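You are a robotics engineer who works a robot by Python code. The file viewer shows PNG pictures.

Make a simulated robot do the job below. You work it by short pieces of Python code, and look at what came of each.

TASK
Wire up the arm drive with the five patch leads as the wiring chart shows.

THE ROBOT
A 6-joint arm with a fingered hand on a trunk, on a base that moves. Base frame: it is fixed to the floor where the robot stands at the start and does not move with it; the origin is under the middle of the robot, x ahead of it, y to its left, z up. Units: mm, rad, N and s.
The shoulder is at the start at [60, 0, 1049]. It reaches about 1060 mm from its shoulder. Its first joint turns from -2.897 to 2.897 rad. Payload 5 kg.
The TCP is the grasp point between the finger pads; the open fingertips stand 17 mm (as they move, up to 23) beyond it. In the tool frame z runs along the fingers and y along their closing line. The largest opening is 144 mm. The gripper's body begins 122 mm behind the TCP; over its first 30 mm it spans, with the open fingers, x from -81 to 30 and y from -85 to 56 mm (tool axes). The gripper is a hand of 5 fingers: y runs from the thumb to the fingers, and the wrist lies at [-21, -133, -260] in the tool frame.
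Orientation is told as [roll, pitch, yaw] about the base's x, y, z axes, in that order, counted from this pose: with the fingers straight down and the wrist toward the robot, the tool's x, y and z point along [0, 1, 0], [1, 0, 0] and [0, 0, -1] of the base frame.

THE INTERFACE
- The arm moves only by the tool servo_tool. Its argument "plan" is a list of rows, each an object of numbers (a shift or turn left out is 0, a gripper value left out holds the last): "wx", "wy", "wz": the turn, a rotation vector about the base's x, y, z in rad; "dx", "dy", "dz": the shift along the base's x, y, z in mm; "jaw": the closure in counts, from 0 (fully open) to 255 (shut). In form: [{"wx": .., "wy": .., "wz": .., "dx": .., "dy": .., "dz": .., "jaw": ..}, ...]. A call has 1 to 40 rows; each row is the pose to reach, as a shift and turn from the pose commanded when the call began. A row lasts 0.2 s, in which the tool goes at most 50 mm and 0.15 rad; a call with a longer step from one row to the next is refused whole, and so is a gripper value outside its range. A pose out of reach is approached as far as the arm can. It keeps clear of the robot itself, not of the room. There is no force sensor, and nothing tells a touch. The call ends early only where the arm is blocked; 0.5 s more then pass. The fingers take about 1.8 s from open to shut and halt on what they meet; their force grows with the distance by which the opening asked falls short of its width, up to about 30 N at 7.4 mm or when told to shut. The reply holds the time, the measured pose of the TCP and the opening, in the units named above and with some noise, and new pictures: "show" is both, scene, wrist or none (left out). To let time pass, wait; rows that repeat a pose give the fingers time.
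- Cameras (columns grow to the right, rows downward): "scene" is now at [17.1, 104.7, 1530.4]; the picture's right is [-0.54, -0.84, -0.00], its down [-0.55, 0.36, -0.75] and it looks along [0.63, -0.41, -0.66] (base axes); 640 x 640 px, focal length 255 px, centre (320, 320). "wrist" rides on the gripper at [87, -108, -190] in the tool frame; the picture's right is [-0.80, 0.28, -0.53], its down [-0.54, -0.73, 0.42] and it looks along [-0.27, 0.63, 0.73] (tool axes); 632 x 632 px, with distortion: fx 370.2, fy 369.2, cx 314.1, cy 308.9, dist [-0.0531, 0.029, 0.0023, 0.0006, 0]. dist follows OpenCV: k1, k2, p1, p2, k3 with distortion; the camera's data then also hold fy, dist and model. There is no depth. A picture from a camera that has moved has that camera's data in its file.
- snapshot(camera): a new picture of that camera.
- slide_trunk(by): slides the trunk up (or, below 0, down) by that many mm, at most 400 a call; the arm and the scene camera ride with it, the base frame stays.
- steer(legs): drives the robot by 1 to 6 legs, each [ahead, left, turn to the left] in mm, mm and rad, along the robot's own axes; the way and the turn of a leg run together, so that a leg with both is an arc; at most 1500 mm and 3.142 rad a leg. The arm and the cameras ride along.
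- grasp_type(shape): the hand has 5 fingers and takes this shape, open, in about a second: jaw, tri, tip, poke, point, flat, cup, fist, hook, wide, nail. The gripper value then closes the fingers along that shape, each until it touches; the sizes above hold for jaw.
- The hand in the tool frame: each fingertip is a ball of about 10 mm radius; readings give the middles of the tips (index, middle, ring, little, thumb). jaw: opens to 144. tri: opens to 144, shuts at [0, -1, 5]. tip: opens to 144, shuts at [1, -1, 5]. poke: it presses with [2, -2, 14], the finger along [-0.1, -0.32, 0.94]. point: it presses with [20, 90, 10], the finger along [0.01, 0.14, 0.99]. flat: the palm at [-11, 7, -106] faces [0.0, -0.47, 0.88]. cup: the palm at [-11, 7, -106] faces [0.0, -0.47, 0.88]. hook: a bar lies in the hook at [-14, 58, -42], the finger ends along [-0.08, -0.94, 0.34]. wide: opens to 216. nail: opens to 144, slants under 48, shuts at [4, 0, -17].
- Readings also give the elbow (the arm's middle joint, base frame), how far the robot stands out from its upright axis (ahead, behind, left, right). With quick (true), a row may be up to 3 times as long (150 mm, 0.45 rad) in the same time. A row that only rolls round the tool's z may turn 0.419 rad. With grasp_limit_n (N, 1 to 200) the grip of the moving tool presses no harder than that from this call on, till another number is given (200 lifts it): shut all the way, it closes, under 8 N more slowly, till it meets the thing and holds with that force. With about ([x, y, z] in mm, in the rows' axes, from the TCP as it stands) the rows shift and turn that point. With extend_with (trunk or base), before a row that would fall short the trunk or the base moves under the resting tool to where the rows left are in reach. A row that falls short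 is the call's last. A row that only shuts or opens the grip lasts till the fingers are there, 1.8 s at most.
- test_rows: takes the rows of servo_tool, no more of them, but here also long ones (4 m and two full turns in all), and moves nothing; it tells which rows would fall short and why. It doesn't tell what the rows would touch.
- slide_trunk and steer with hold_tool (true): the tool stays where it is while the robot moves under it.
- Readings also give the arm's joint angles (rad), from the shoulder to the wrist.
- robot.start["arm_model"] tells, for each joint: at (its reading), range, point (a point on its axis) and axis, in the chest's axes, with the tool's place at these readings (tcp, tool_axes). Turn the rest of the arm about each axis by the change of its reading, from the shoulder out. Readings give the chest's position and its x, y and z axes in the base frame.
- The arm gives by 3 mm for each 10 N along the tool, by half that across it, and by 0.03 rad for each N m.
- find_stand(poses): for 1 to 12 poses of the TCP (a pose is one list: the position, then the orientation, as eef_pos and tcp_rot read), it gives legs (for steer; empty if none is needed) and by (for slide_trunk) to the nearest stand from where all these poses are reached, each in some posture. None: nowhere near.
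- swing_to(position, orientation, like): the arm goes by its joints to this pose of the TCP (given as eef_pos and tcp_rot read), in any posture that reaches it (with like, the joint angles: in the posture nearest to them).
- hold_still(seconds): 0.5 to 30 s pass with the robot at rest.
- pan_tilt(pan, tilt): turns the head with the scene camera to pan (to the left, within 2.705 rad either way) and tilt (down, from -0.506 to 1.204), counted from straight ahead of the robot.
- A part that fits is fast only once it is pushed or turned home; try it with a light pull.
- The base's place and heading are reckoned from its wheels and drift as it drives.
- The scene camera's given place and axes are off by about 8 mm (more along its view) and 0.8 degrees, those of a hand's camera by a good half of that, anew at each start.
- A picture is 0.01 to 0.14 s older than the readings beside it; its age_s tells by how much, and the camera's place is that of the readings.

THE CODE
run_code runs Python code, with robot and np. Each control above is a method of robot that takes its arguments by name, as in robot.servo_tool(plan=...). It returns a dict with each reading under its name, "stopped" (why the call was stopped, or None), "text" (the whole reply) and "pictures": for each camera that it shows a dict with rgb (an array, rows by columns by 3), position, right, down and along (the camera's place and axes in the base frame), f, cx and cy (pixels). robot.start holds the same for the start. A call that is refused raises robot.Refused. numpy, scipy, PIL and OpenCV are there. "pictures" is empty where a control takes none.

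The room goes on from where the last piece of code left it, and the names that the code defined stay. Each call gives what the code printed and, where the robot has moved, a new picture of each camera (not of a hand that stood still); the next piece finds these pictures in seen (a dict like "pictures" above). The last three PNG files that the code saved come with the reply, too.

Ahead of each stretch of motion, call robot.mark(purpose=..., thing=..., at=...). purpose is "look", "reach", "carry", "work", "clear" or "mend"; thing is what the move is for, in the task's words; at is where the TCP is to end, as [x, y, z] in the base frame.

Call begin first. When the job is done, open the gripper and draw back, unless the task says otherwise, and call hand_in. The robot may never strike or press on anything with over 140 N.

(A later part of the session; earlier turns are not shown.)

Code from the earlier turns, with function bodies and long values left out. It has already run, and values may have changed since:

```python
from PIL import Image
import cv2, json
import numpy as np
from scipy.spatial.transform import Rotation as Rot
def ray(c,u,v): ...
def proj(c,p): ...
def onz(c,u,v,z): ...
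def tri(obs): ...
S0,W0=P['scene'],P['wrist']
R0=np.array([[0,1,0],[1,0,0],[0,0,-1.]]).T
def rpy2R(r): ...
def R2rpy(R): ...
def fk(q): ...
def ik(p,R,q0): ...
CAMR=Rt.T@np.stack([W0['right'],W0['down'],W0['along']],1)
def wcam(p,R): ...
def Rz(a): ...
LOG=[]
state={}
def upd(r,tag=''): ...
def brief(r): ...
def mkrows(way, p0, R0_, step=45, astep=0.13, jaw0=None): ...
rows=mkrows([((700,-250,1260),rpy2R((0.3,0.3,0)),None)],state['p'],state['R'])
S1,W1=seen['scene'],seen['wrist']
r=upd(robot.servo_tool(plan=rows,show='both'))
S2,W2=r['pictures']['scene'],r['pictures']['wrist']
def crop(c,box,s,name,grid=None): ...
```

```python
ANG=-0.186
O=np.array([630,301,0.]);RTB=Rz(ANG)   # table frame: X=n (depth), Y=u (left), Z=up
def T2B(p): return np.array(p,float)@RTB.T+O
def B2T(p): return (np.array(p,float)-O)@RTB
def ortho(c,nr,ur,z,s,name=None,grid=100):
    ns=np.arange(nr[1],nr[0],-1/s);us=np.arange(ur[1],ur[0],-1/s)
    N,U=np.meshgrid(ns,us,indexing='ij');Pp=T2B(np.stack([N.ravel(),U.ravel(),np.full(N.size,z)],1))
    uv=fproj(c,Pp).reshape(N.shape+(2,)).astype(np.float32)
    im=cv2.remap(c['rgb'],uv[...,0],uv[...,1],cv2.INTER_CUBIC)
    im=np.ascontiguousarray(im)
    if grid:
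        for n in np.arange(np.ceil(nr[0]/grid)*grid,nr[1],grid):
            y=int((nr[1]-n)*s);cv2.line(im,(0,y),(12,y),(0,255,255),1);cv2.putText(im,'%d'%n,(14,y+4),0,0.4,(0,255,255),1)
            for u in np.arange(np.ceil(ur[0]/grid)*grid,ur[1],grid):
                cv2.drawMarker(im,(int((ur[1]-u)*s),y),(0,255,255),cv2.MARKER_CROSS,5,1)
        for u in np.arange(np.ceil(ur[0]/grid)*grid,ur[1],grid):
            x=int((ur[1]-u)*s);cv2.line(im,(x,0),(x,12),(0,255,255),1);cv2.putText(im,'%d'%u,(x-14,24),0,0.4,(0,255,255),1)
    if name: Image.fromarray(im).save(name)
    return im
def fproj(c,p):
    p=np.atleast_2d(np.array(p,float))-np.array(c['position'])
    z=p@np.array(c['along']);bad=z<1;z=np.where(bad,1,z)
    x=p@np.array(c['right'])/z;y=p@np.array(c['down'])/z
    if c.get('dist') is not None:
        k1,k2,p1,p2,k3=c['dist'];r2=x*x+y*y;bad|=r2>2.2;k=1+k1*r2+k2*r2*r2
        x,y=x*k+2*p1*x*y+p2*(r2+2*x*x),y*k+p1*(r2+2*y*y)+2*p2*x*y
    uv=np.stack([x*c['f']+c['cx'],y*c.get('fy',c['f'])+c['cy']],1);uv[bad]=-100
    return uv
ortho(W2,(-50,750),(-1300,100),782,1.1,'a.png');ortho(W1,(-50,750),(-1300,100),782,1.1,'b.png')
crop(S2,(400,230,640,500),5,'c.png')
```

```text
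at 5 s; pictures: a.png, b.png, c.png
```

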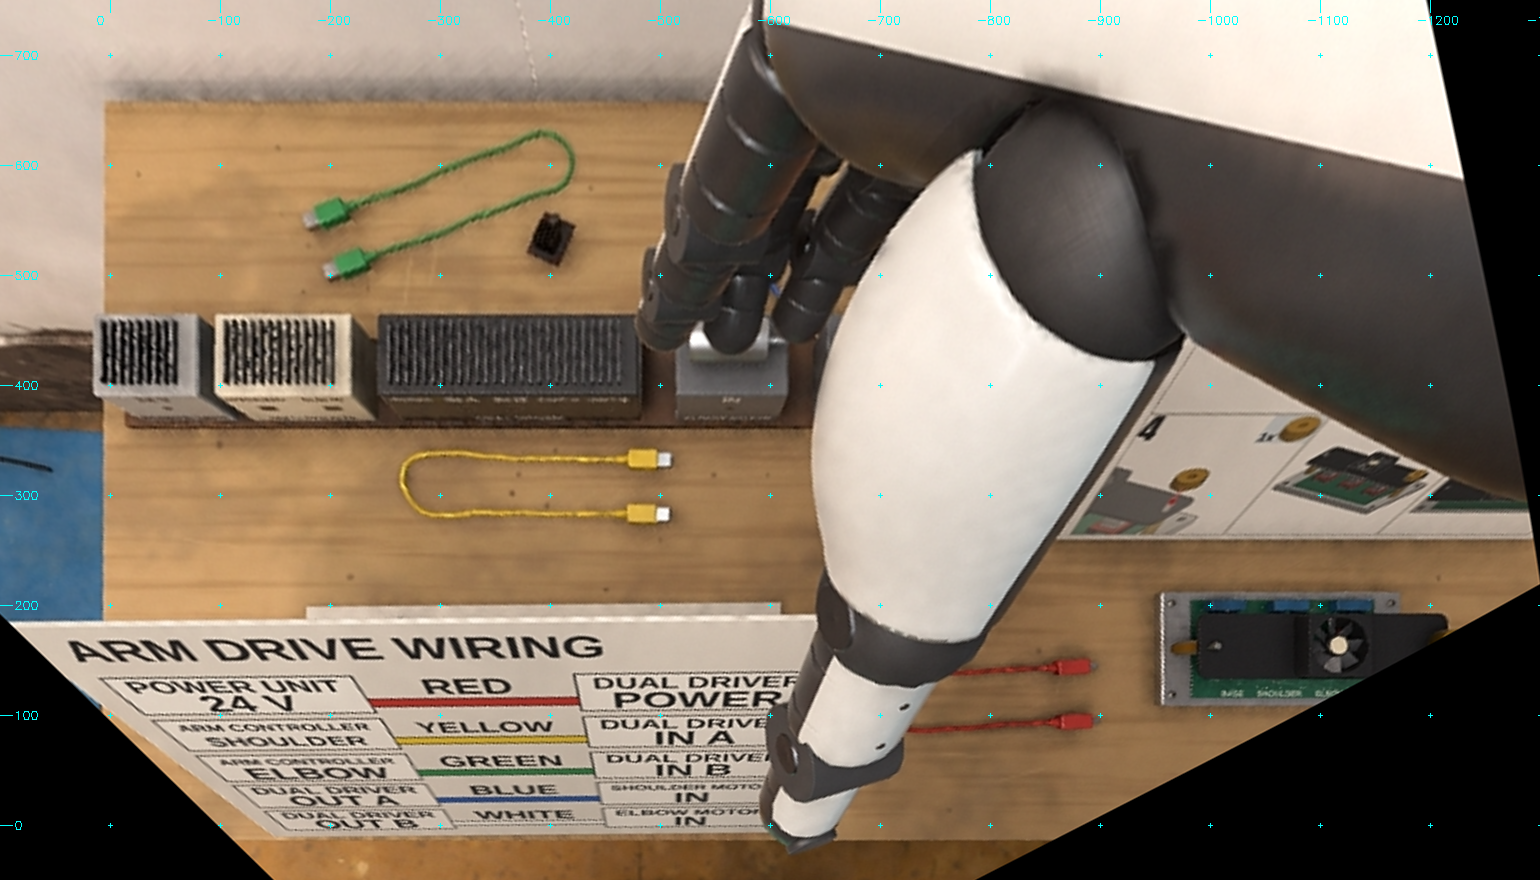

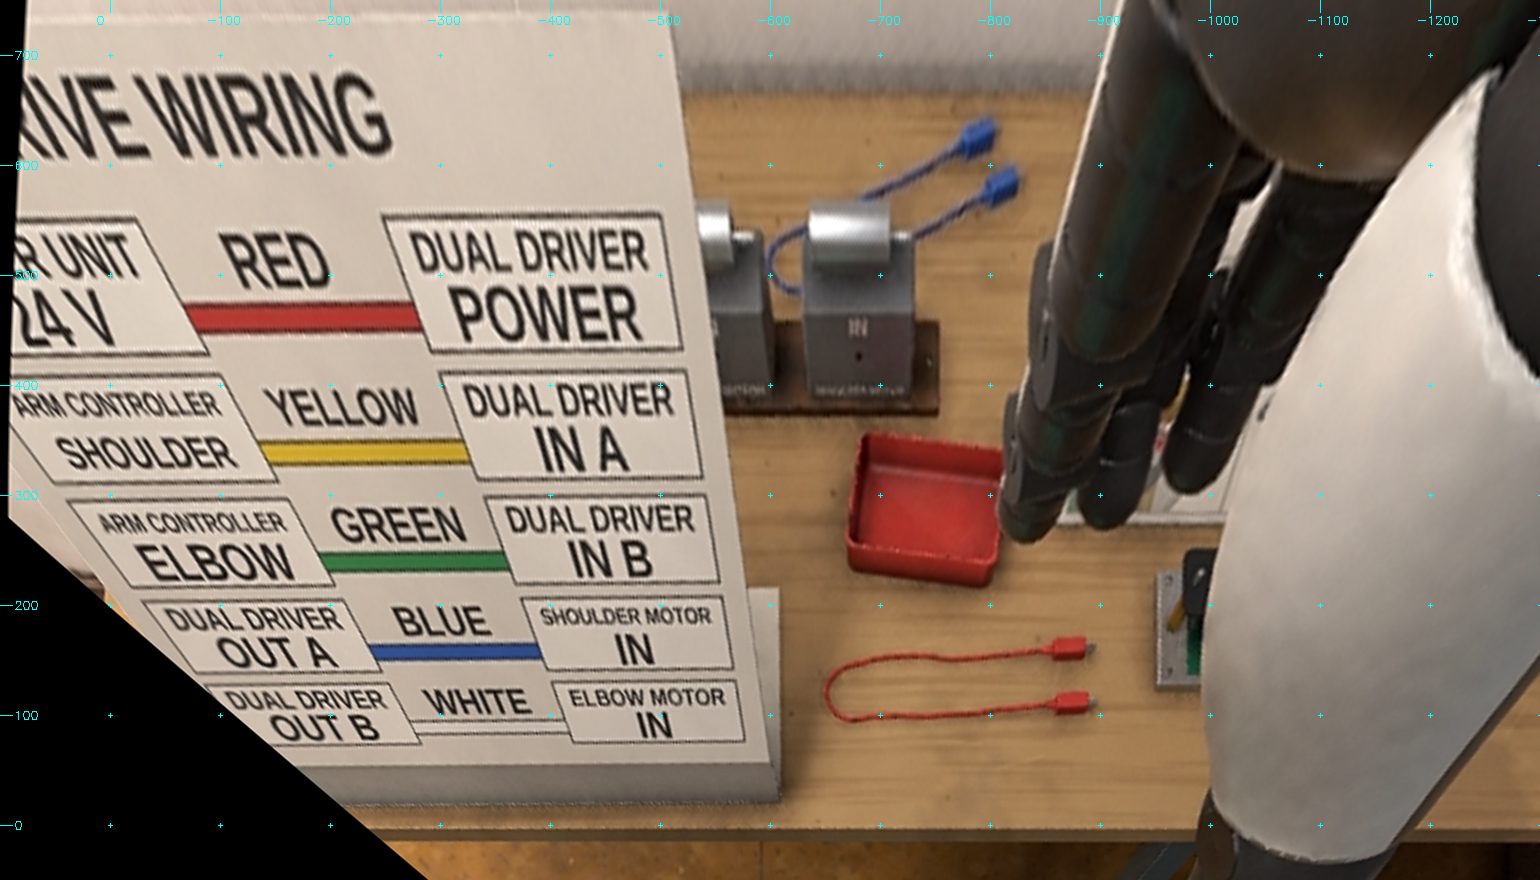

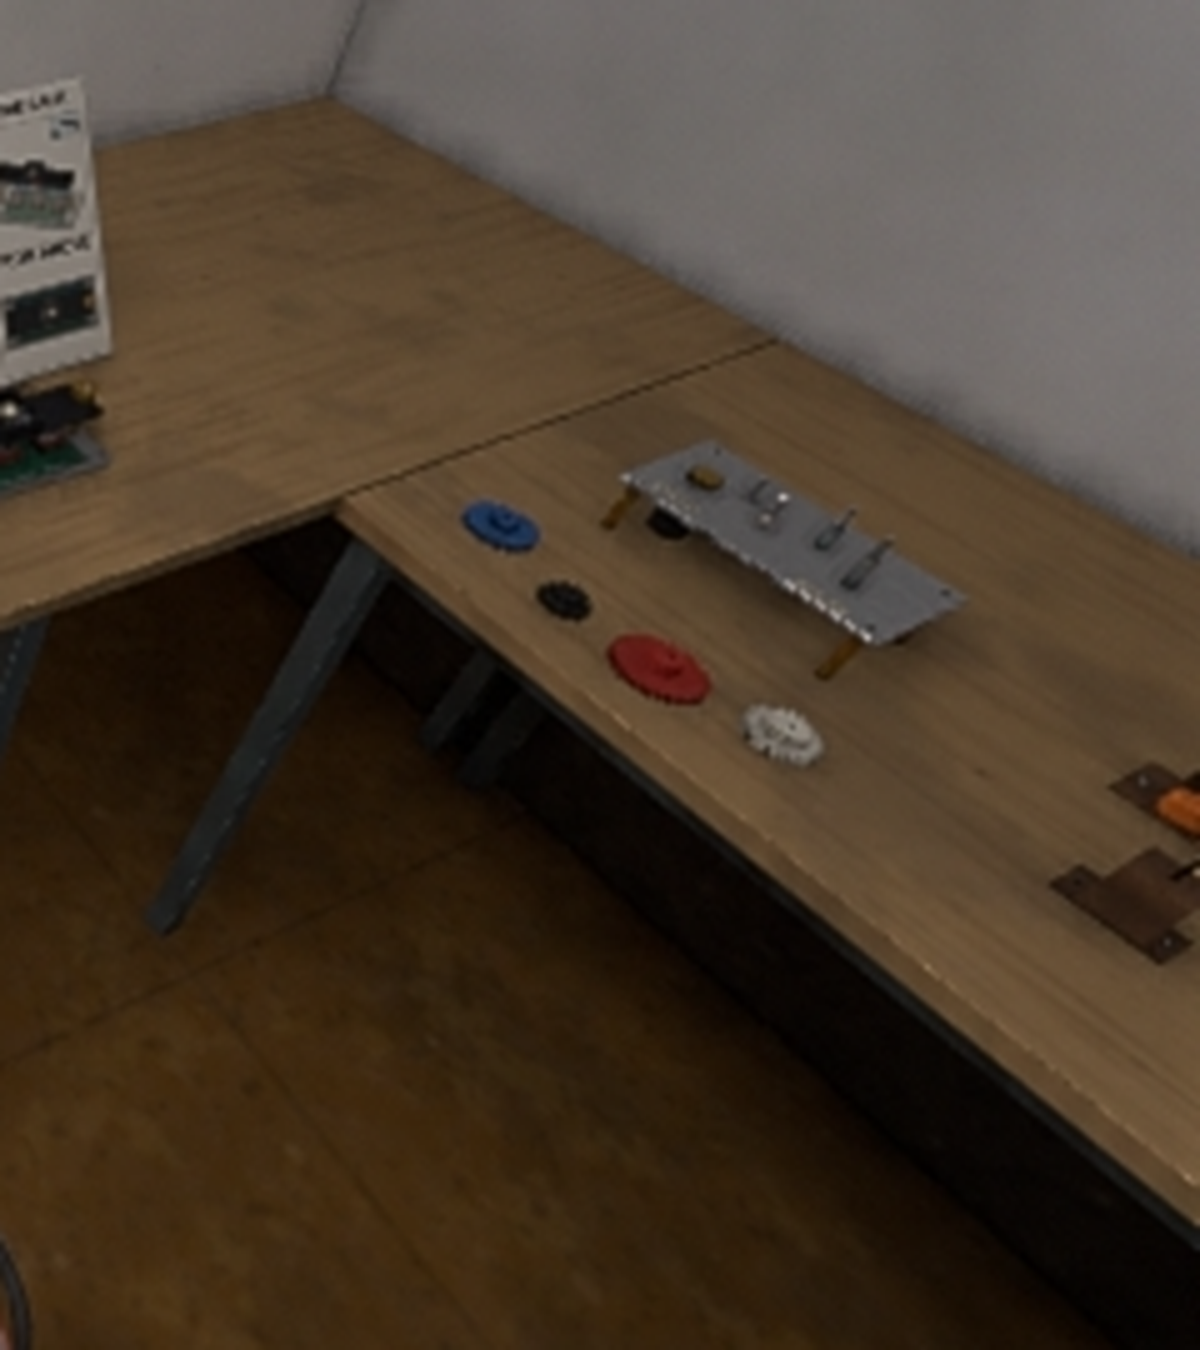

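```python
robot.mark(purpose='look',thing='white patch lead',at=[705,-250,1262])
r=upd(robot.pan_tilt(pan=-1.75,tilt=0.6));S3=r['pictures']['scene']
crop(S3,(0,100,640,640),2.4,'a.png')
robot.mark(purpose='reach',thing='red patch lead',at=[705,-250,1262])
r=upd(robot.grasp_type(shape='nail'));print(r['text'])
for i in range(4):
    s=robot.snapshot(camera='wrist');print(s.keys() if i==0 else '',s.get('eef_pos'),s.get('tcp_rot'),s['pictures']['wrist']['position'],s['pictures']['wrist']['along'])
```

```text
time_s: 7.9
eef_pos: [704.4, -250.0, 1261.8]
tcp_rot: [0.295, 0.301, -0.005]
width: 140.0
shape: nail
fingertips: [[-0.6, 75.2, 5.3], [-12.4, -5.0, -64.9], [-36.5, -9.3, -72.0], [-52.1, -12.9, -80.1], [-0.2, -83.1, 2.7]]
joint angles: [0.532, 0.963, 0.0, 0.234, -0.353, 2.147, -1.03]
elbow: [331.1, -159.8, 1349.1]
trunk travel left (down, up): [-588.0, 2.0]
robot x, y, heading: [-0.8, -3.1, 0.001]
stands out: [797.0, 319.0, 319.0, 407.0]
chest position: [3.0, 0.0, 1179.1]
chest axes: [[1.0, 0.0, -0.0015], [0.0, 1.0, 0.0006], [0.0015, -0.0006, 1.0]]
head pan, tilt: [-1.752, 0.602]
dict_keys(['stopped', 'text', 'taken', 'pictures']) None None [ 662.3 -222.6 1491.7] [ 0.368 -0.044 -0.929]
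 None None [ 662.3 -222.6 1491.7] [ 0.368 -0.044 -0.929]
 None None [ 662.3 -222.6 1491.7] [ 0.368 -0.044 -0.929]
 None None [ 662.3 -222.6 1491.7] [ 0.368 -0.044 -0.929]
at 8 s; pictures: scene, wrist, a.png
```

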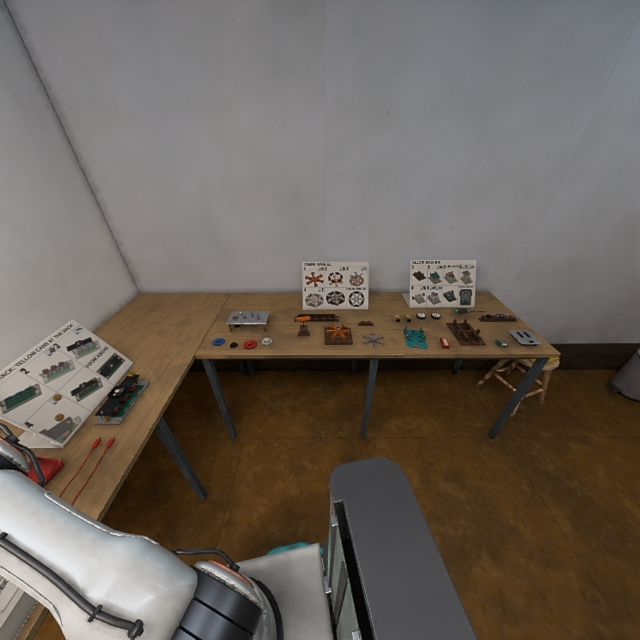

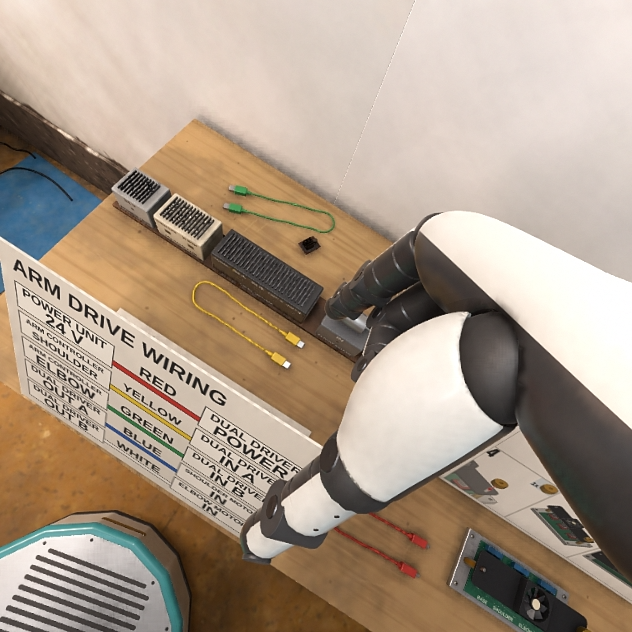

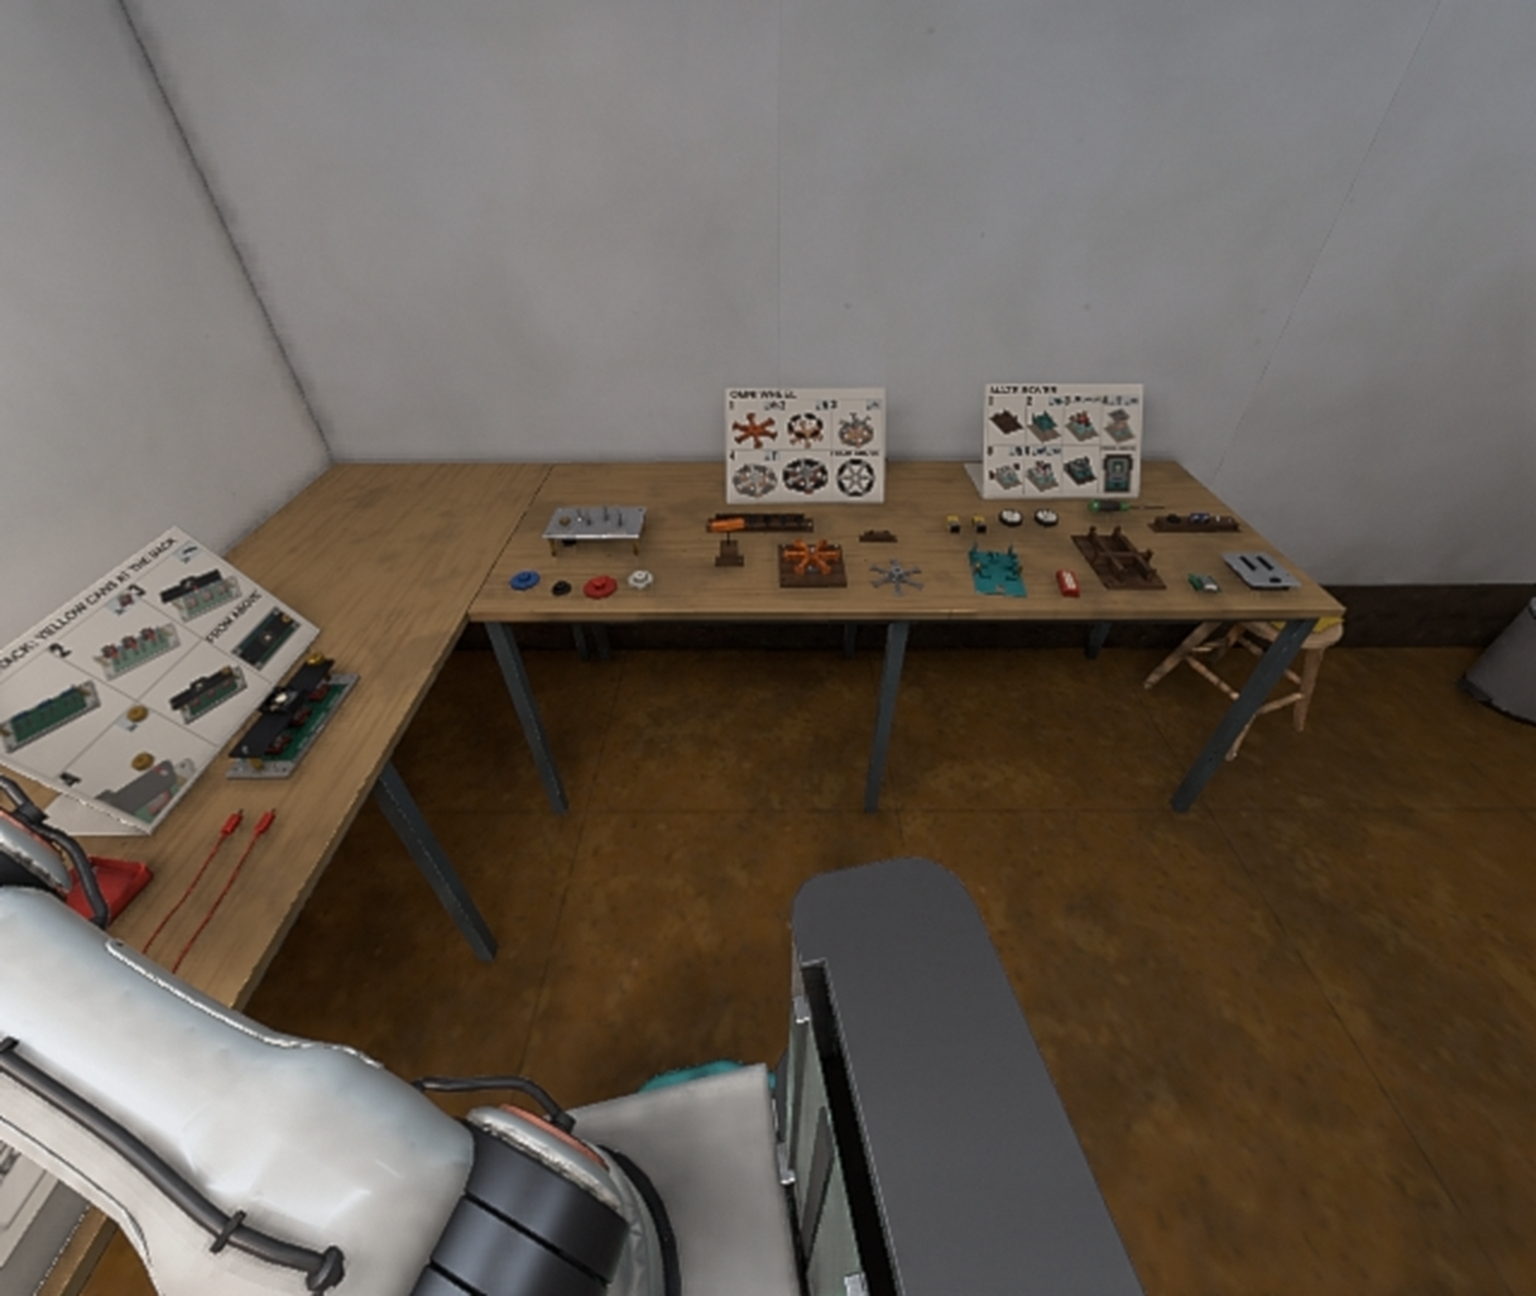

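```python
W3=seen['wrist']
for W,rr in ((W0,robot.start),(W2,LOG[1][1]),(W3,LOG[3][1])):
    R=rpy2R(rr['tcp_rot']);print(R.T@(W['position']-rr['eef_pos']),Rot.from_matrix(CAMR.T@R.T@np.stack([W['right'],W['down'],W['along']],1)).as_rotvec()*1000)
def o2px(c,x,y,nr,ur,z,s): return fproj(c,T2B([nr[1]-y/s,ur[1]-x/s,z]))[0]
g=lambda c,x,y:(c,*o2px(c,x,y,(-50,750),(-1300,100),782,1.1))
for nme,a,b in [('red1',(1074,667),(1069,648)),('red2',(1076,721),(1072,702)),('chartfoot',(780,604),(779,589)),('stack',(1161,705),(1155,688))]:
    p,e=tri([g(W2,*a),g(W1,*b)]);print(nme,B2T(p),e)
def TR(psi,th=0,roll=0): return RTB@Rz(np.radians(psi))@R0@Rot.from_rotvec([0,np.radians(th),0]).as_matrix()@Rot.from_rotvec([np.radians(roll),0,0]).as_matrix()
def segdist(a,b,pts):
    d=b-a;t=np.clip((pts-a)@d/(d@d),0,1);return np.linalg.norm(a+t[:,None]*d-pts,axis=1).min()
ZT=795
uu,ss=np.meshgrid(np.linspace(-610,-180,44),np.linspace(0,1,30))
CH=np.stack([15+160*ss.ravel(),uu.ravel(),ZT+50+262*ss.ravel()],1)
def armT(pT,Rb,stand,q0):
    # stand=(n,u,heading in table frame,chest z)
    Rc=Rz(stand[2]);c=np.array([stand[0],stand[1],stand[3]])
    q,e=ik(Rc.T@(np.array(pT)-c),Rc.T@RTB.T@Rb,q0);_,_,pts=fk(q);pts=pts@Rc.T+c
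    return q,e,pts
def sweep(stand,poses,q0=(0,0.6,0,1,0,1.2,-0.3)):
    q=np.array(q0,float)
    for nme,p,psi,th in poses:
        q,e,pts=armT((p[0],p[1],ZT+p[2]),TR(psi,th),stand,q)
        print('%-8s'%nme,q.round(2),'err %.0f'%e,'wrist',pts[5].round(),'fore %.0f upper %.0f'%(segdist(pts[3],pts[5],CH),segdist(pts[1],pts[3],CH)))
for st in [(-350,-650,0,1179)]:
  print(st);sweep(st,[('mid',(350,-850,400),-90,0),('red',(145,-875,0),-180,0),('red',(145,-875,0),-180,12),('red',(95,-875,0),-180,12)])
for st in [(-350,-300,0,1179),(-230,-300,0,1179)]:
  print(st)
  for th in (0,12):
    sweep(st,[('24V',(345,-70,35),-90,th),('SH',(345,-160,35),-90,th),('POW',(345,-275,35),-90,th),('OUTB',(345,-460,35),-90,th),('ELM',(345,-565,35),-90,th),('SHM',(345,-680,35),-90,th),('y1',(283,-485,0),-180,th),('y2',(333,-485,0),-180,th),('mid',(345,-275,200),-90,th),('g1',(555,-200,0),17,th)])
```

```text
[  86.097 -107.304 -189.807] [-0.  0. -0.]
[  87.259 -108.955 -189.619] [ 2.39   0.285 -1.438]
[  86.21  -108.497 -190.193] [ 1.668 -0.79   0.493]
red1 [ 143.187 -865.302  803.97 ] [0.3, 0.3]
red2 [  95.696 -867.563  803.866] [0.7, 0.7]
chartfoot [ 199.988 -608.656  797.389] [1.9, 1.9]
stack [ 109.487 -941.954  802.707] [0.4, 0.4]
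(-350, -650, 0, 1179)
mid      [ 0.11  0.52  0.    1.17 -1.16  1.69  1.05] err 0 wrist [ 329. -717. 1455.] fore 364 upper 422
red      [ 0.34  0.97  0.    1.49 -0.67  1.56  2.46] err 0 wrist [ 278. -854. 1055.] fore 215 upper 328
red      [ 0.26  0.96  0.    1.54 -0.77  1.5   2.72] err 0 wrist [ 278. -800. 1045.] fore 172 upper 317
red      [ 0.28  0.87  0.    1.73 -0.75  1.37  2.79] err 0 wrist [ 228. -800. 1045.] fore 174 upper 346
(-350, -300, 0, 1179)
24V      [-0.53  1.19  0.    0.93 -1.07  1.69  1.79] err 0 wrist [ 324.   63. 1090.] fore 165 upper 243
SH       [-0.42  1.06  0.    1.19 -1.05  1.49  1.86] err 0 wrist [ 324.  -27. 1090.] fore 124 upper 268
POW      [-0.25  0.96  0.    1.38 -1.07  1.3   1.89] err 0 wrist [ 324. -142. 1090.] fore 83 upper 291
OUTB     [ 0.04  0.92  0.    1.47 -1.14  1.08  1.82] err 0 wrist [ 324. -327. 1090.] fore 86 upper 302
ELM      [ 0.21  0.95  0.    1.41 -1.16  1.    1.72] err 0 wrist [ 324. -432. 1090.] fore 83 upper 294
SHM      [ 0.38  1.03  0.    1.24 -1.13  0.95  1.55] err 0 wrist [ 324. -547. 1090.] fore 76 upper 274
y1       [ 0.23  1.32  0.    0.79 -0.83  2.05  2.25] err 0 wrist [ 416. -464. 1055.] fore 58 upper 174
y2       [ 0.21  1.62  0.    0.21 -1.1   2.47  1.95] err 9 wrist [ 452. -460. 1061.] fore 2 upper 113
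mid      [-0.25  0.7   0.    1.39 -1.1   1.55  1.63] err 0 wrist [ 324. -142. 1255.] fore 198 upper 377
g1       [-0.06  1.31  0.    0.79 -2.66 -0.49  2.75] err 0 wrist [ 434. -259. 1055.] fore 64 upper 168
24V      [-0.57  1.07  0.    1.21 -1.1   1.42  2.18] err 0 wrist [ 270.   63. 1080.] fore 182 upper 288
SH       [-0.45  0.96  0.    1.42 -1.12  1.25  2.25] err 0 wrist [ 270.  -27. 1080.] fore 125 upper 306
POW      [-0.27  0.87  0.    1.6  -1.19  1.07  2.29] err 0 wrist [ 270. -142. 1080.] fore 56 upper 325
OUTB     [ 0.05  0.83  0.    1.68 -1.32  0.85  2.26] err 0 wrist [ 270. -327. 1080.] fore 54 upper 332
ELM      [ 0.23  0.86  0.    1.62 -1.35  0.74  2.17] err 0 wrist [ 270. -432. 1080.] fore 52 upper 327
SHM      [ 0.42  0.93  0.    1.47 -1.29  0.66  1.99] err 0 wrist [ 270. -547. 1080.] fore 48 upper 311
y1       [ 0.16  1.29  0.    0.86 -0.91  1.97  2.48] err 0 wrist [ 416. -410. 1045.] fore 60 upper 177
y2       [ 0.14  1.63  0.    0.21 -1.22  2.45  2.11] err 5 wrist [ 459. -409. 1048.] fore 4 upper 107
mid      [-0.27  0.58  0.    1.62 -1.14  1.29  1.98] err 0 wrist [ 270. -142. 1245.] fore 171 upper 409
g1       [ 0.01  1.42  0.    0.62 -2.32 -0.71  2.65] err 0 wrist [ 449. -311. 1045.] fore 42 upper 141
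(-230, -300, 0, 1179)
24V      [-0.63  0.92  0.    1.48 -0.96  1.45  2.1 ] err 0 wrist [ 324.   63. 1090.] fore 195 upper 266
SH       [-0.5   0.82  0.    1.68 -0.99  1.29  2.14] err 0 wrist [ 324.  -27. 1090.] fore 152 upper 280
POW      [-0.31  0.73  0.    1.84 -1.08  1.12  2.16] err 0 wrist [ 324. -142. 1090.] fore 111 upper 288
OUTB     [ 0.05  0.69  0.    1.93 -1.26  0.91  2.12] err 0 wrist [ 324. -327. 1090.] fore 112 upper 292
ELM      [ 0.26  0.72  0.    1.87 -1.33  0.82  2.03] err 0 wrist [ 324. -432. 1090.] fore 110 upper 289
SHM      [ 0.46  0.79  0.    1.72 -1.33  0.74  1.87] err 0 wrist [ 324. -547. 1090.] fore 107 upper 282
y1       [ 0.27  0.98  0.    1.47 -0.64  1.59  2.49] err 0 wrist [ 416. -464. 1055.] fore 136 upper 228
y2       [ 0.25  1.09  0.    1.24 -0.69  1.74  2.42] err 0 wrist [ 466. -464. 1055.] fore 142 upper 195
mid      [-0.31  0.41  0.    1.85 -1.07  1.41  1.83] err 0 wrist [ 324. -142. 1255.] fore 209 upper 332
g1       [-0.07  0.97  0.    1.48 -1.91 -0.17  1.82] err 0 wrist [ 434. -259. 1055.] fore 147 upper 227
24V      [-0.69  0.85  0.    1.64 -1.06  1.27  2.45] err 0 wrist [ 270.   63. 1080.] fore 197 upper 286
SH       [-0.56  0.75  0.    1.84 -1.13  1.12  2.52] err 0 wrist [ 270.  -27. 1080.] fore 139 upper 295
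POW      [-0.34  0.67  0.    2.01 -1.27  0.96  2.58] err 0 wrist [ 270. -142. 1080.] fore 73 upper 301
OUTB     [ 0.06  0.64  0.    2.1  -1.56  0.75  2.61] err 0 wrist [ 270. -327. 1080.] fore 70 upper 303
ELM      [ 0.29  0.66  0.    2.04 -1.67  0.65  2.56] err 0 wrist [ 270. -432. 1080.] fore 69 upper 301
SHM      [ 0.51  0.73  0.    1.89 -1.68  0.53  2.42] err 0 wrist [ 270. -547. 1080.] fore 67 upper 297
y1       [ 0.19  0.97  0.    1.51 -0.74  1.54  2.75] err 0 wrist [ 416. -410. 1045.] fore 135 upper 227
y2       [ 0.17  1.08  0.    1.28 -0.79  1.69  2.66] err 0 wrist [ 466. -410. 1045.] fore 142 upper 196
mid      [-0.34  0.31  0.    2.03 -1.14  1.21  2.17] err 0 wrist [ 270. -142. 1245.] fore 172 upper 332
g1       [ 0.02  1.02  0.    1.41 -1.78 -0.43  1.89] err 0 wrist [ 449. -311. 1045.] fore 145 upper 212
at 8 s; pictures: none, as the robot has not moved
```

```python
def go(way,show='wrist',test=False,step=45,astep=0.13,tag='',**kw):
    p0=state.get('pc',state['p']);R0_=state.get('Rc',state['R'])
    rows=mkrows(way,p0,R0_,step,astep,state.get('jaw'))
    if test:
        print(len(rows),robot.test_rows(plan=rows)['text']);return
    r=robot.servo_tool(plan=rows,show=show,**kw);upd(r,tag)
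    state['pc']=np.array(way[-1][0],float);state['Rc']=way[-1][1]
    for w in way:
        if w[2] is not None: state['jaw']=w[2]
    if r['stopped']: 
        print('STOPPED',r['stopped']);state.pop('pc');state.pop('Rc')
    e=Rot.from_matrix(state['R']@way[-1][1].T).as_rotvec()
    print('t',r['time_s'],'T',(B2T(state['p'])-[0,0,ZT]).round(1),'err',(state['p']-way[-1][0]).round(1),(e*1000).round(0),'w',r['width'],'q',r['joint angles'])
    if 'wrist' in r['pictures']:
        c=r['pictures']['wrist'];c['r']={k:v for k,v in r.items() if k!='pictures'};c['tag']=tag;WS.append(c);print('W',len(WS)-1)
    return r
WS=[W0,W1,W2,W3]
state['jaw']=0
way=[((520,-370,1170),rpy2R((0.1,0.1,-1.57)),100),((340,-455,1010),rpy2R((0,0,-3.14)),210)]
go(way,test=True)
q=np.array(state['r']['joint angles'])
for w in way:
    q,e=ik(np.array(w[0])-[0,0,1179],w[1],q);print(q,e)
```

```text
25 every row is in reach
fingertips at the last pose, as now bent (base frame): [[261.0, -454.0, 1005.0], [342.0, -441.0, 1075.0], [347.0, -418.0, 1082.0], [350.0, -402.0, 1090.0], [420.0, -453.0, 1007.0]]
[ 0.569  0.136  0.     1.739 -0.807  1.106  0.975] 3.015555908673557e-13
[ 0.81   0.59   0.     1.532 -1.025  1.821  1.901] 2.388301816752558e-13
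at 8 s; pictures: scene, wrist
```

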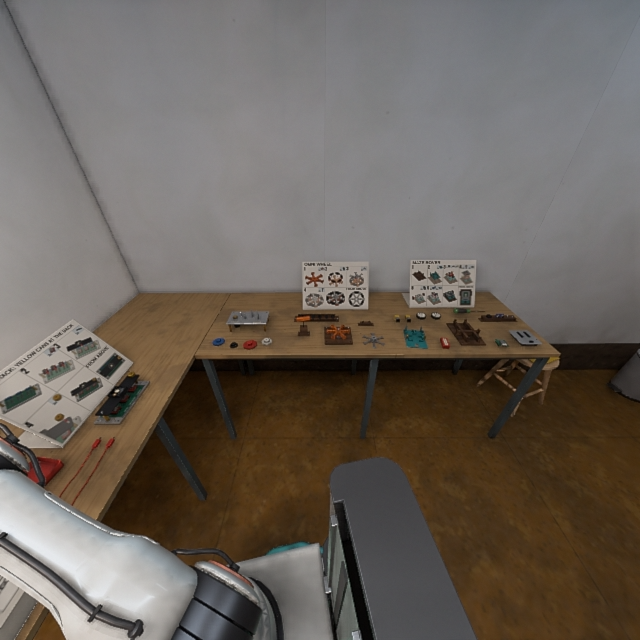

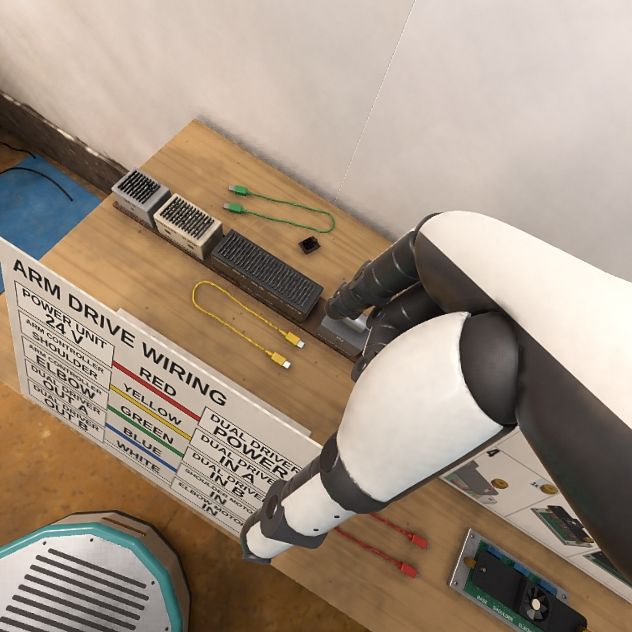

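```python
pts=[(220,-180,880),(220,180,880),(220,-180,750),(0,-180,880),(0,-180,750),(300,0,300)]
for p,rpy in [((340,-455,1010),(0,0,-3.14)),((380,-380,1010),(0,0,-3.4)),((400,-300,1000),(0,0,-3.3)),((400,-330,1000),(0,0,-3.5)),((400,-380,960),(0,0,-3.5))]:
    R=rpy2R(rpy);c=wcam(p,R);q,e=ik(np.array(p)-[0,0,1179],R,[0.8,0.6,0,1.5,-1,1.8,1.9])
    print(p,rpy,q,round(e,1),fproj(c,pts).round().tolist())
crop(S2,(230,440,480,640),5,'a.png')
crop(W3,(0,450,250,632),5,'b.png')
```

```text
(340, -455, 1010) (0, 0, -3.14) [ 0.81   0.59   0.     1.532 -1.025  1.821  1.901] 0.0 [[454.0, 438.0], [612.0, 540.0], [386.0, 452.0], [461.0, 313.0], [405.0, 341.0], [311.0, 540.0]]
(380, -380, 1010) (0, 0, -3.4) [ 0.714  0.595  0.     1.523 -0.918  1.977  2.106] 0.0 [[395.0, 337.0], [546.0, 399.0], [338.0, 367.0], [388.0, 220.0], [342.0, 261.0], [292.0, 467.0]]
(400, -300, 1000) (0, 0, -3.3) [ 0.564  0.51   0.     1.687 -0.842  1.883  2.213] 0.0 [[363.0, 313.0], [535.0, 405.0], [309.0, 349.0], [373.0, 203.0], [328.0, 247.0], [269.0, 467.0]]
(400, -330, 1000) (0, 0, -3.5) [ 0.648  0.585  0.     1.567 -0.821  1.974  2.252] 0.0 [[359.0, 294.0], [519.0, 350.0], [307.0, 332.0], [349.0, 177.0], [306.0, 225.0], [276.0, 441.0]]
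(400, -380, 960) (0, 0, -3.5) [ 0.712  0.721  0.     1.449 -0.837  1.934  2.224] 0.0 [[409.0, 291.0], [556.0, 348.0], [348.0, 330.0], [389.0, 173.0], [341.0, 222.0], [300.0, 441.0]]
at 8 s; pictures: a.png, b.png
```

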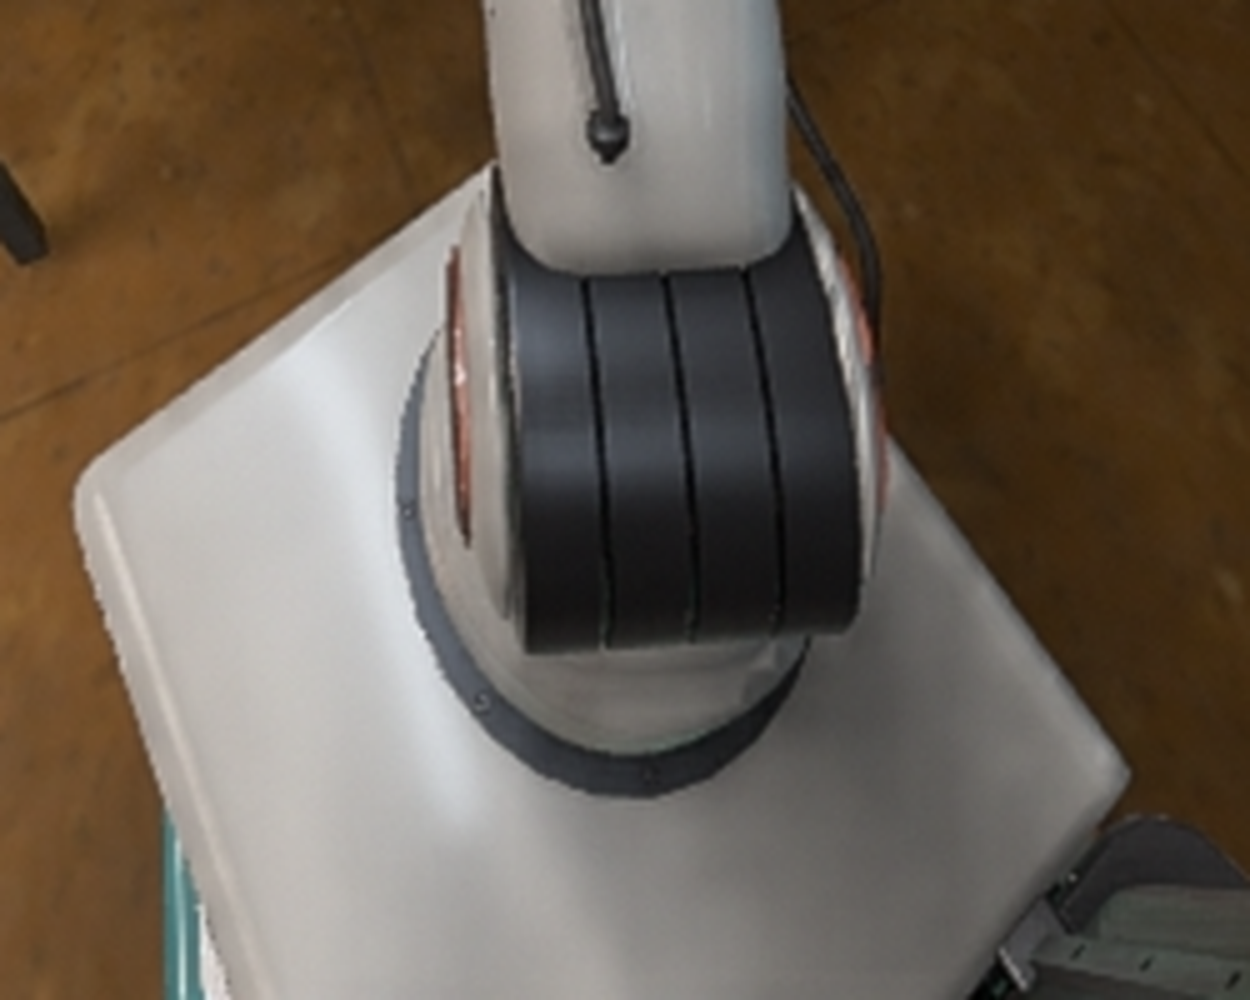

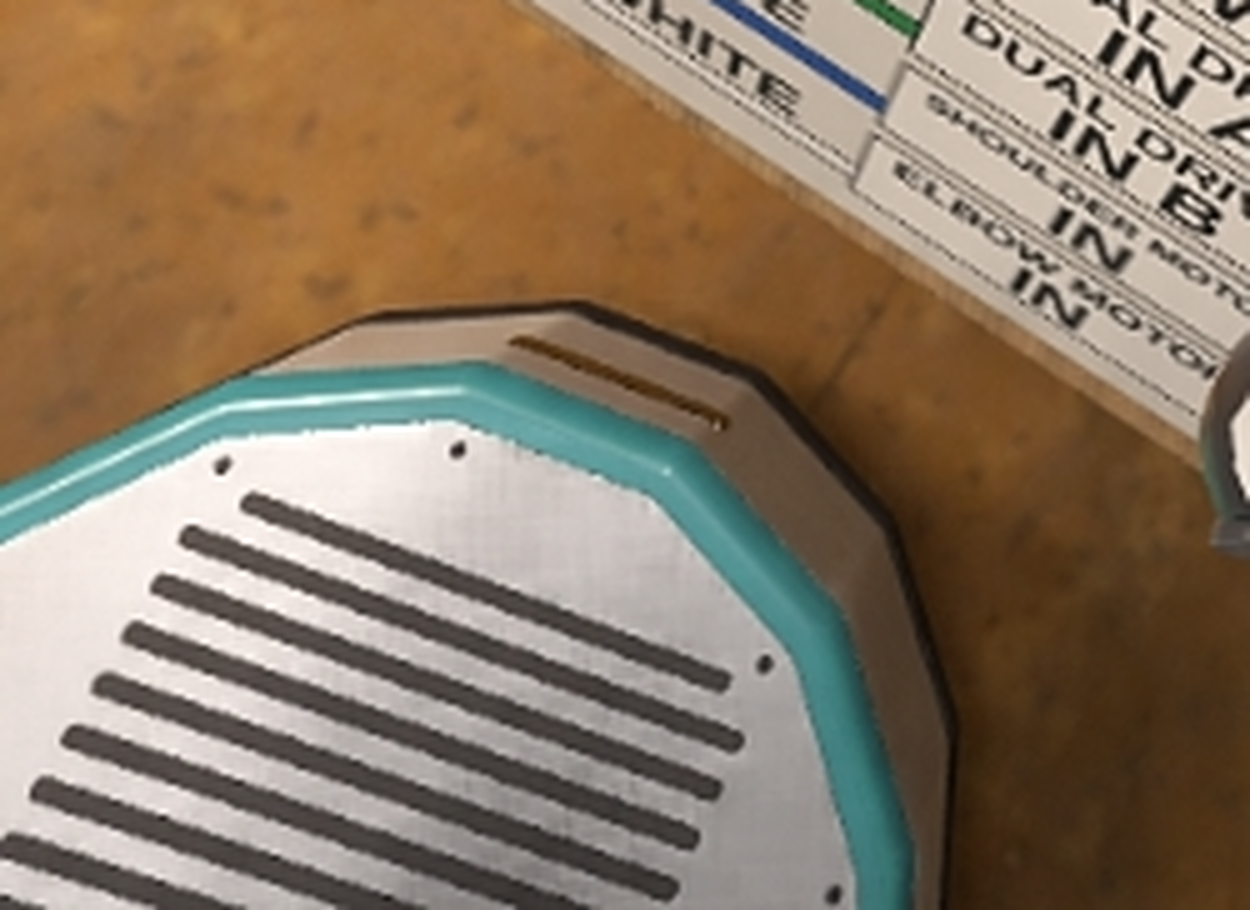

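```python
robot.mark(purpose='reach',thing='red patch lead',at=[400,-370,1000])
way=[((550,-330,1190),rpy2R((0.1,0.1,-1.7)),100),((400,-370,1000),rpy2R((0,0,-3.47)),210)]
r=go(way,show='both',tag='body');print(r['fingertips'],r['chest position'])
crop(WS[-1],(0,0,632,632),2.4,'a.png')
```

```text
t 14.7 T [-103.4 -701.6  205.6] err [-1.4  0.6  0.6] [-5.  3.  7.] w 24.8 q [0.691, 0.63, 0.0, 1.491, -0.885, 1.997, 2.171]
W 4
[[4.2, 21.9, -16.2], [-11.4, -6.3, -67.0], [-36.1, -9.3, -77.9], [-51.5, -11.4, -86.6], [3.5, -24.3, -18.4]] [1.4, -1.0, 1179.4]
at 15 s; pictures: scene, wrist, a.png
```

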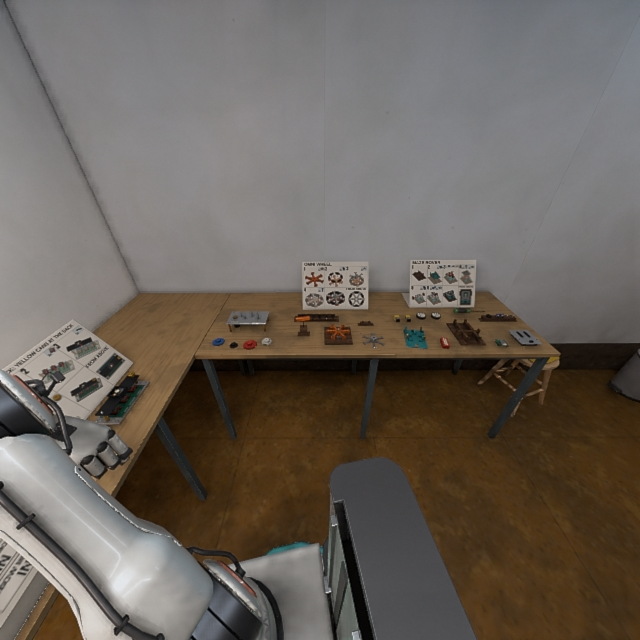

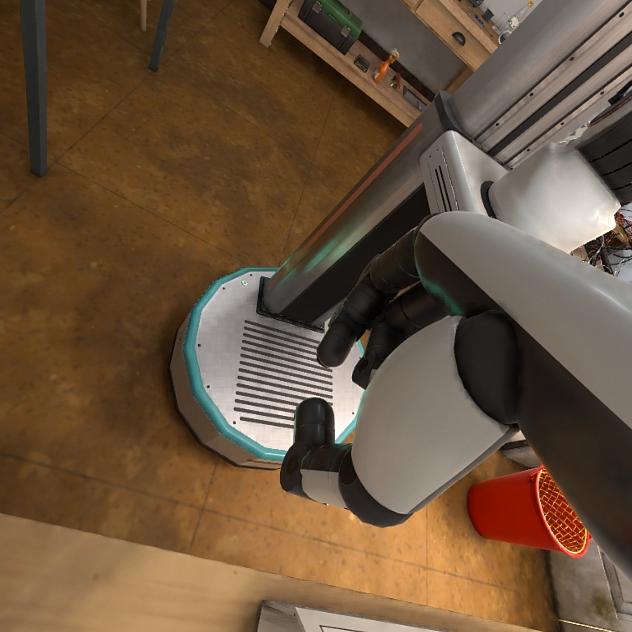

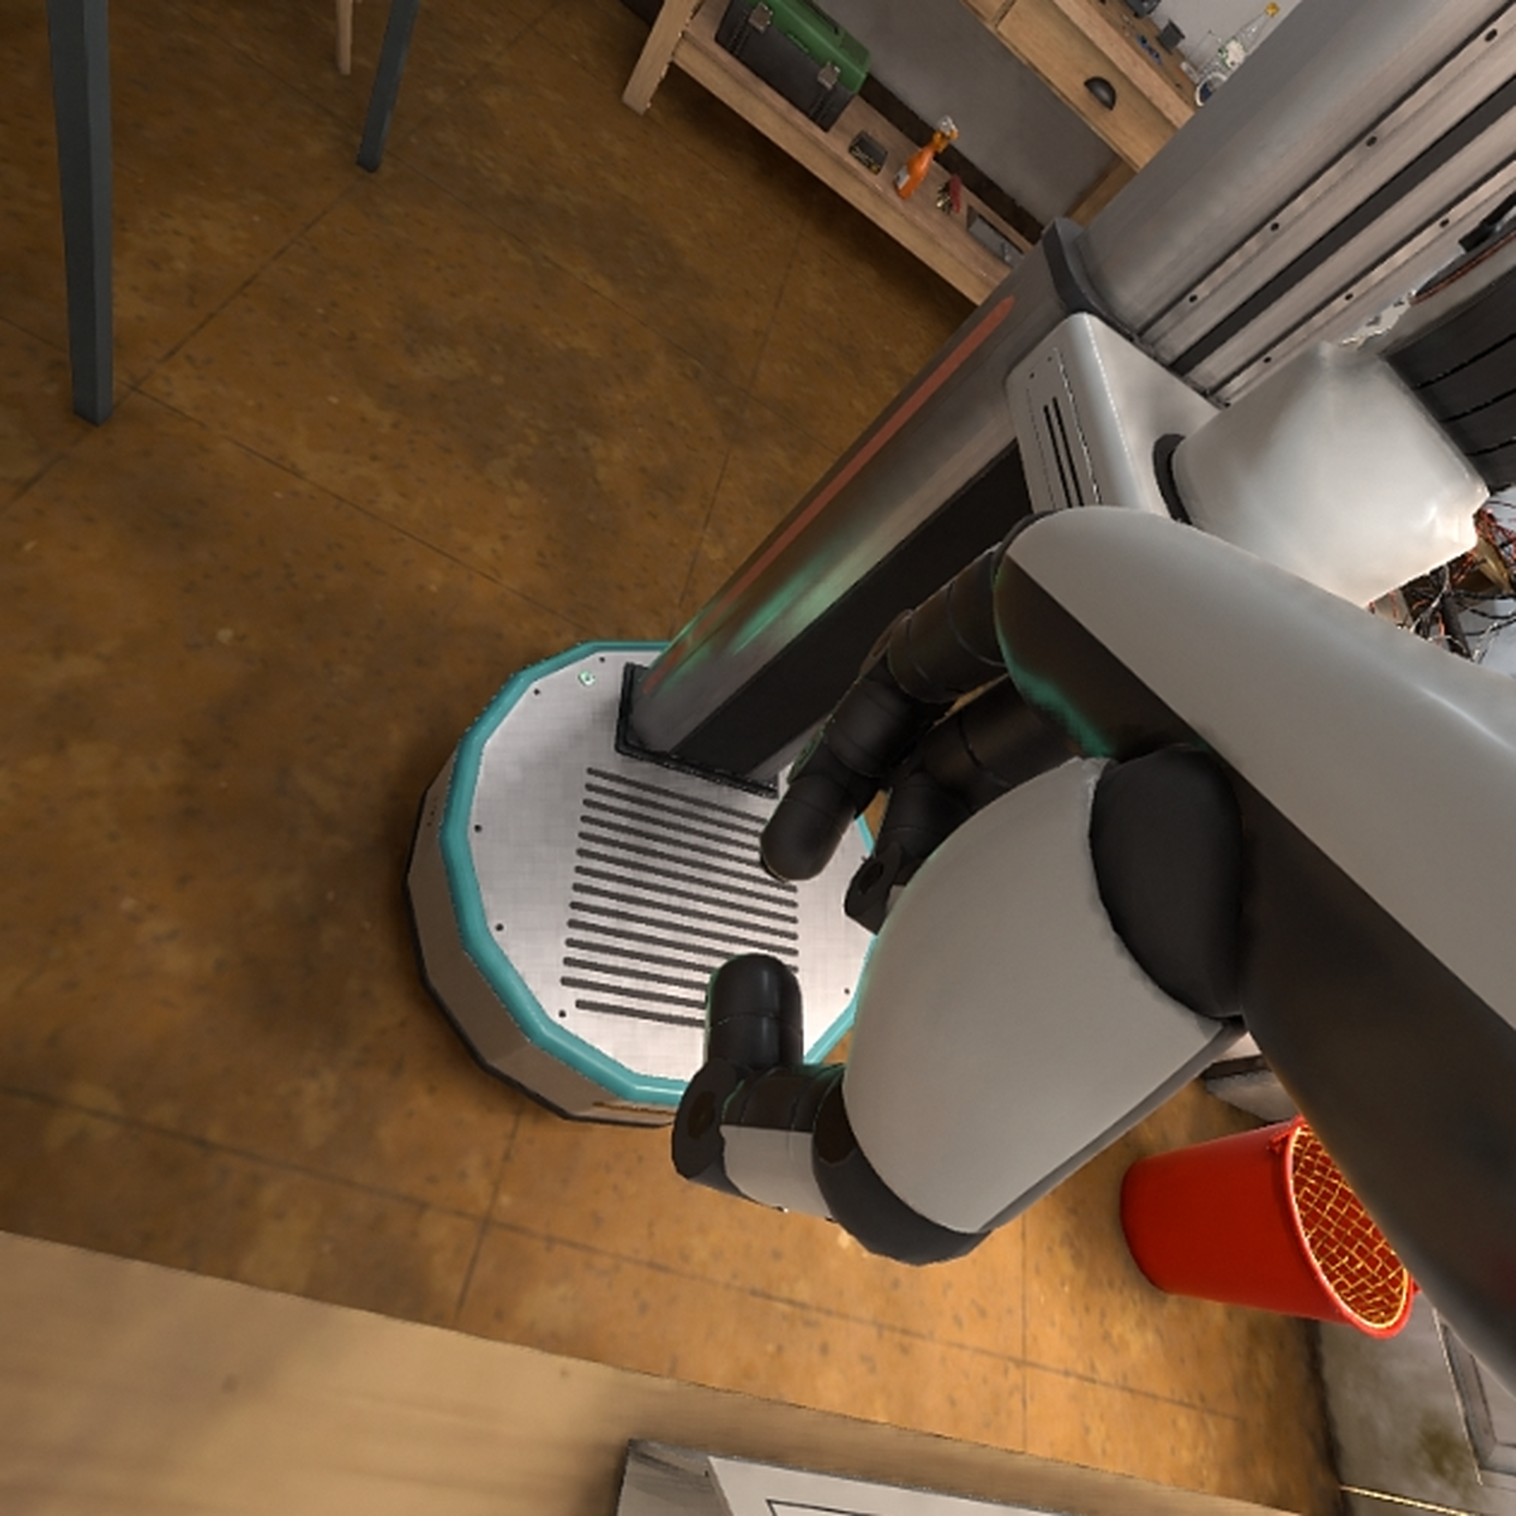

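```python
W4=WS[4]
p,e=tri([(S2,230+1130/5,440+772/5),(W4,1082/2.4,315/2.4)]);print('plate back right top',p,e)
o,d=ray(W4,1012/2.4,378/2.4);t=(p[1]-o[1])/d[1];print('plate lower corner',o+t*d)
o,d=ray(W4,1035/2.4,515/2.4);t=(p[1]-o[1])/d[1];print('plate lower edge',o+t*d)
print('front left',onz(S2,230+78/5,440+485/5,p[2]),onz(S2,230+495/5,440+165/5,p[2]))
print('base rim',tri([(W3,458/5,450+450/5),(W4,700/2.4,1075/2.4)]), tri([(W3,765/5,450+665/5),(W4,562/2.4,1014/2.4)]))
print('leg',B2T(onz(S2,237,491,0)),B2T(onz(S3,487/2.4,100+958/2.4,0)))
crop(W4,(250,220,450,540),4.5,'a.png')
```

```text
plate back right top [ -95.021 -106.638  994.796] [1.4, 1.4]
plate lower corner [ -96.555 -106.638  929.808]
plate lower edge [  40.911 -106.638  924.775]
front left [182.156 176.742 994.796] [186.31  -28.789 994.796]
base rim (array([269.357,  49.262, 220.752]), [11.3, 11.3]) (array([ 246.524, -158.555,  289.598]), [5.1, 5.1])
leg [ 19.491 -44.31    0.   ] [  22.209 -986.177    0.   ]
at 15 s; pictures: a.png
```

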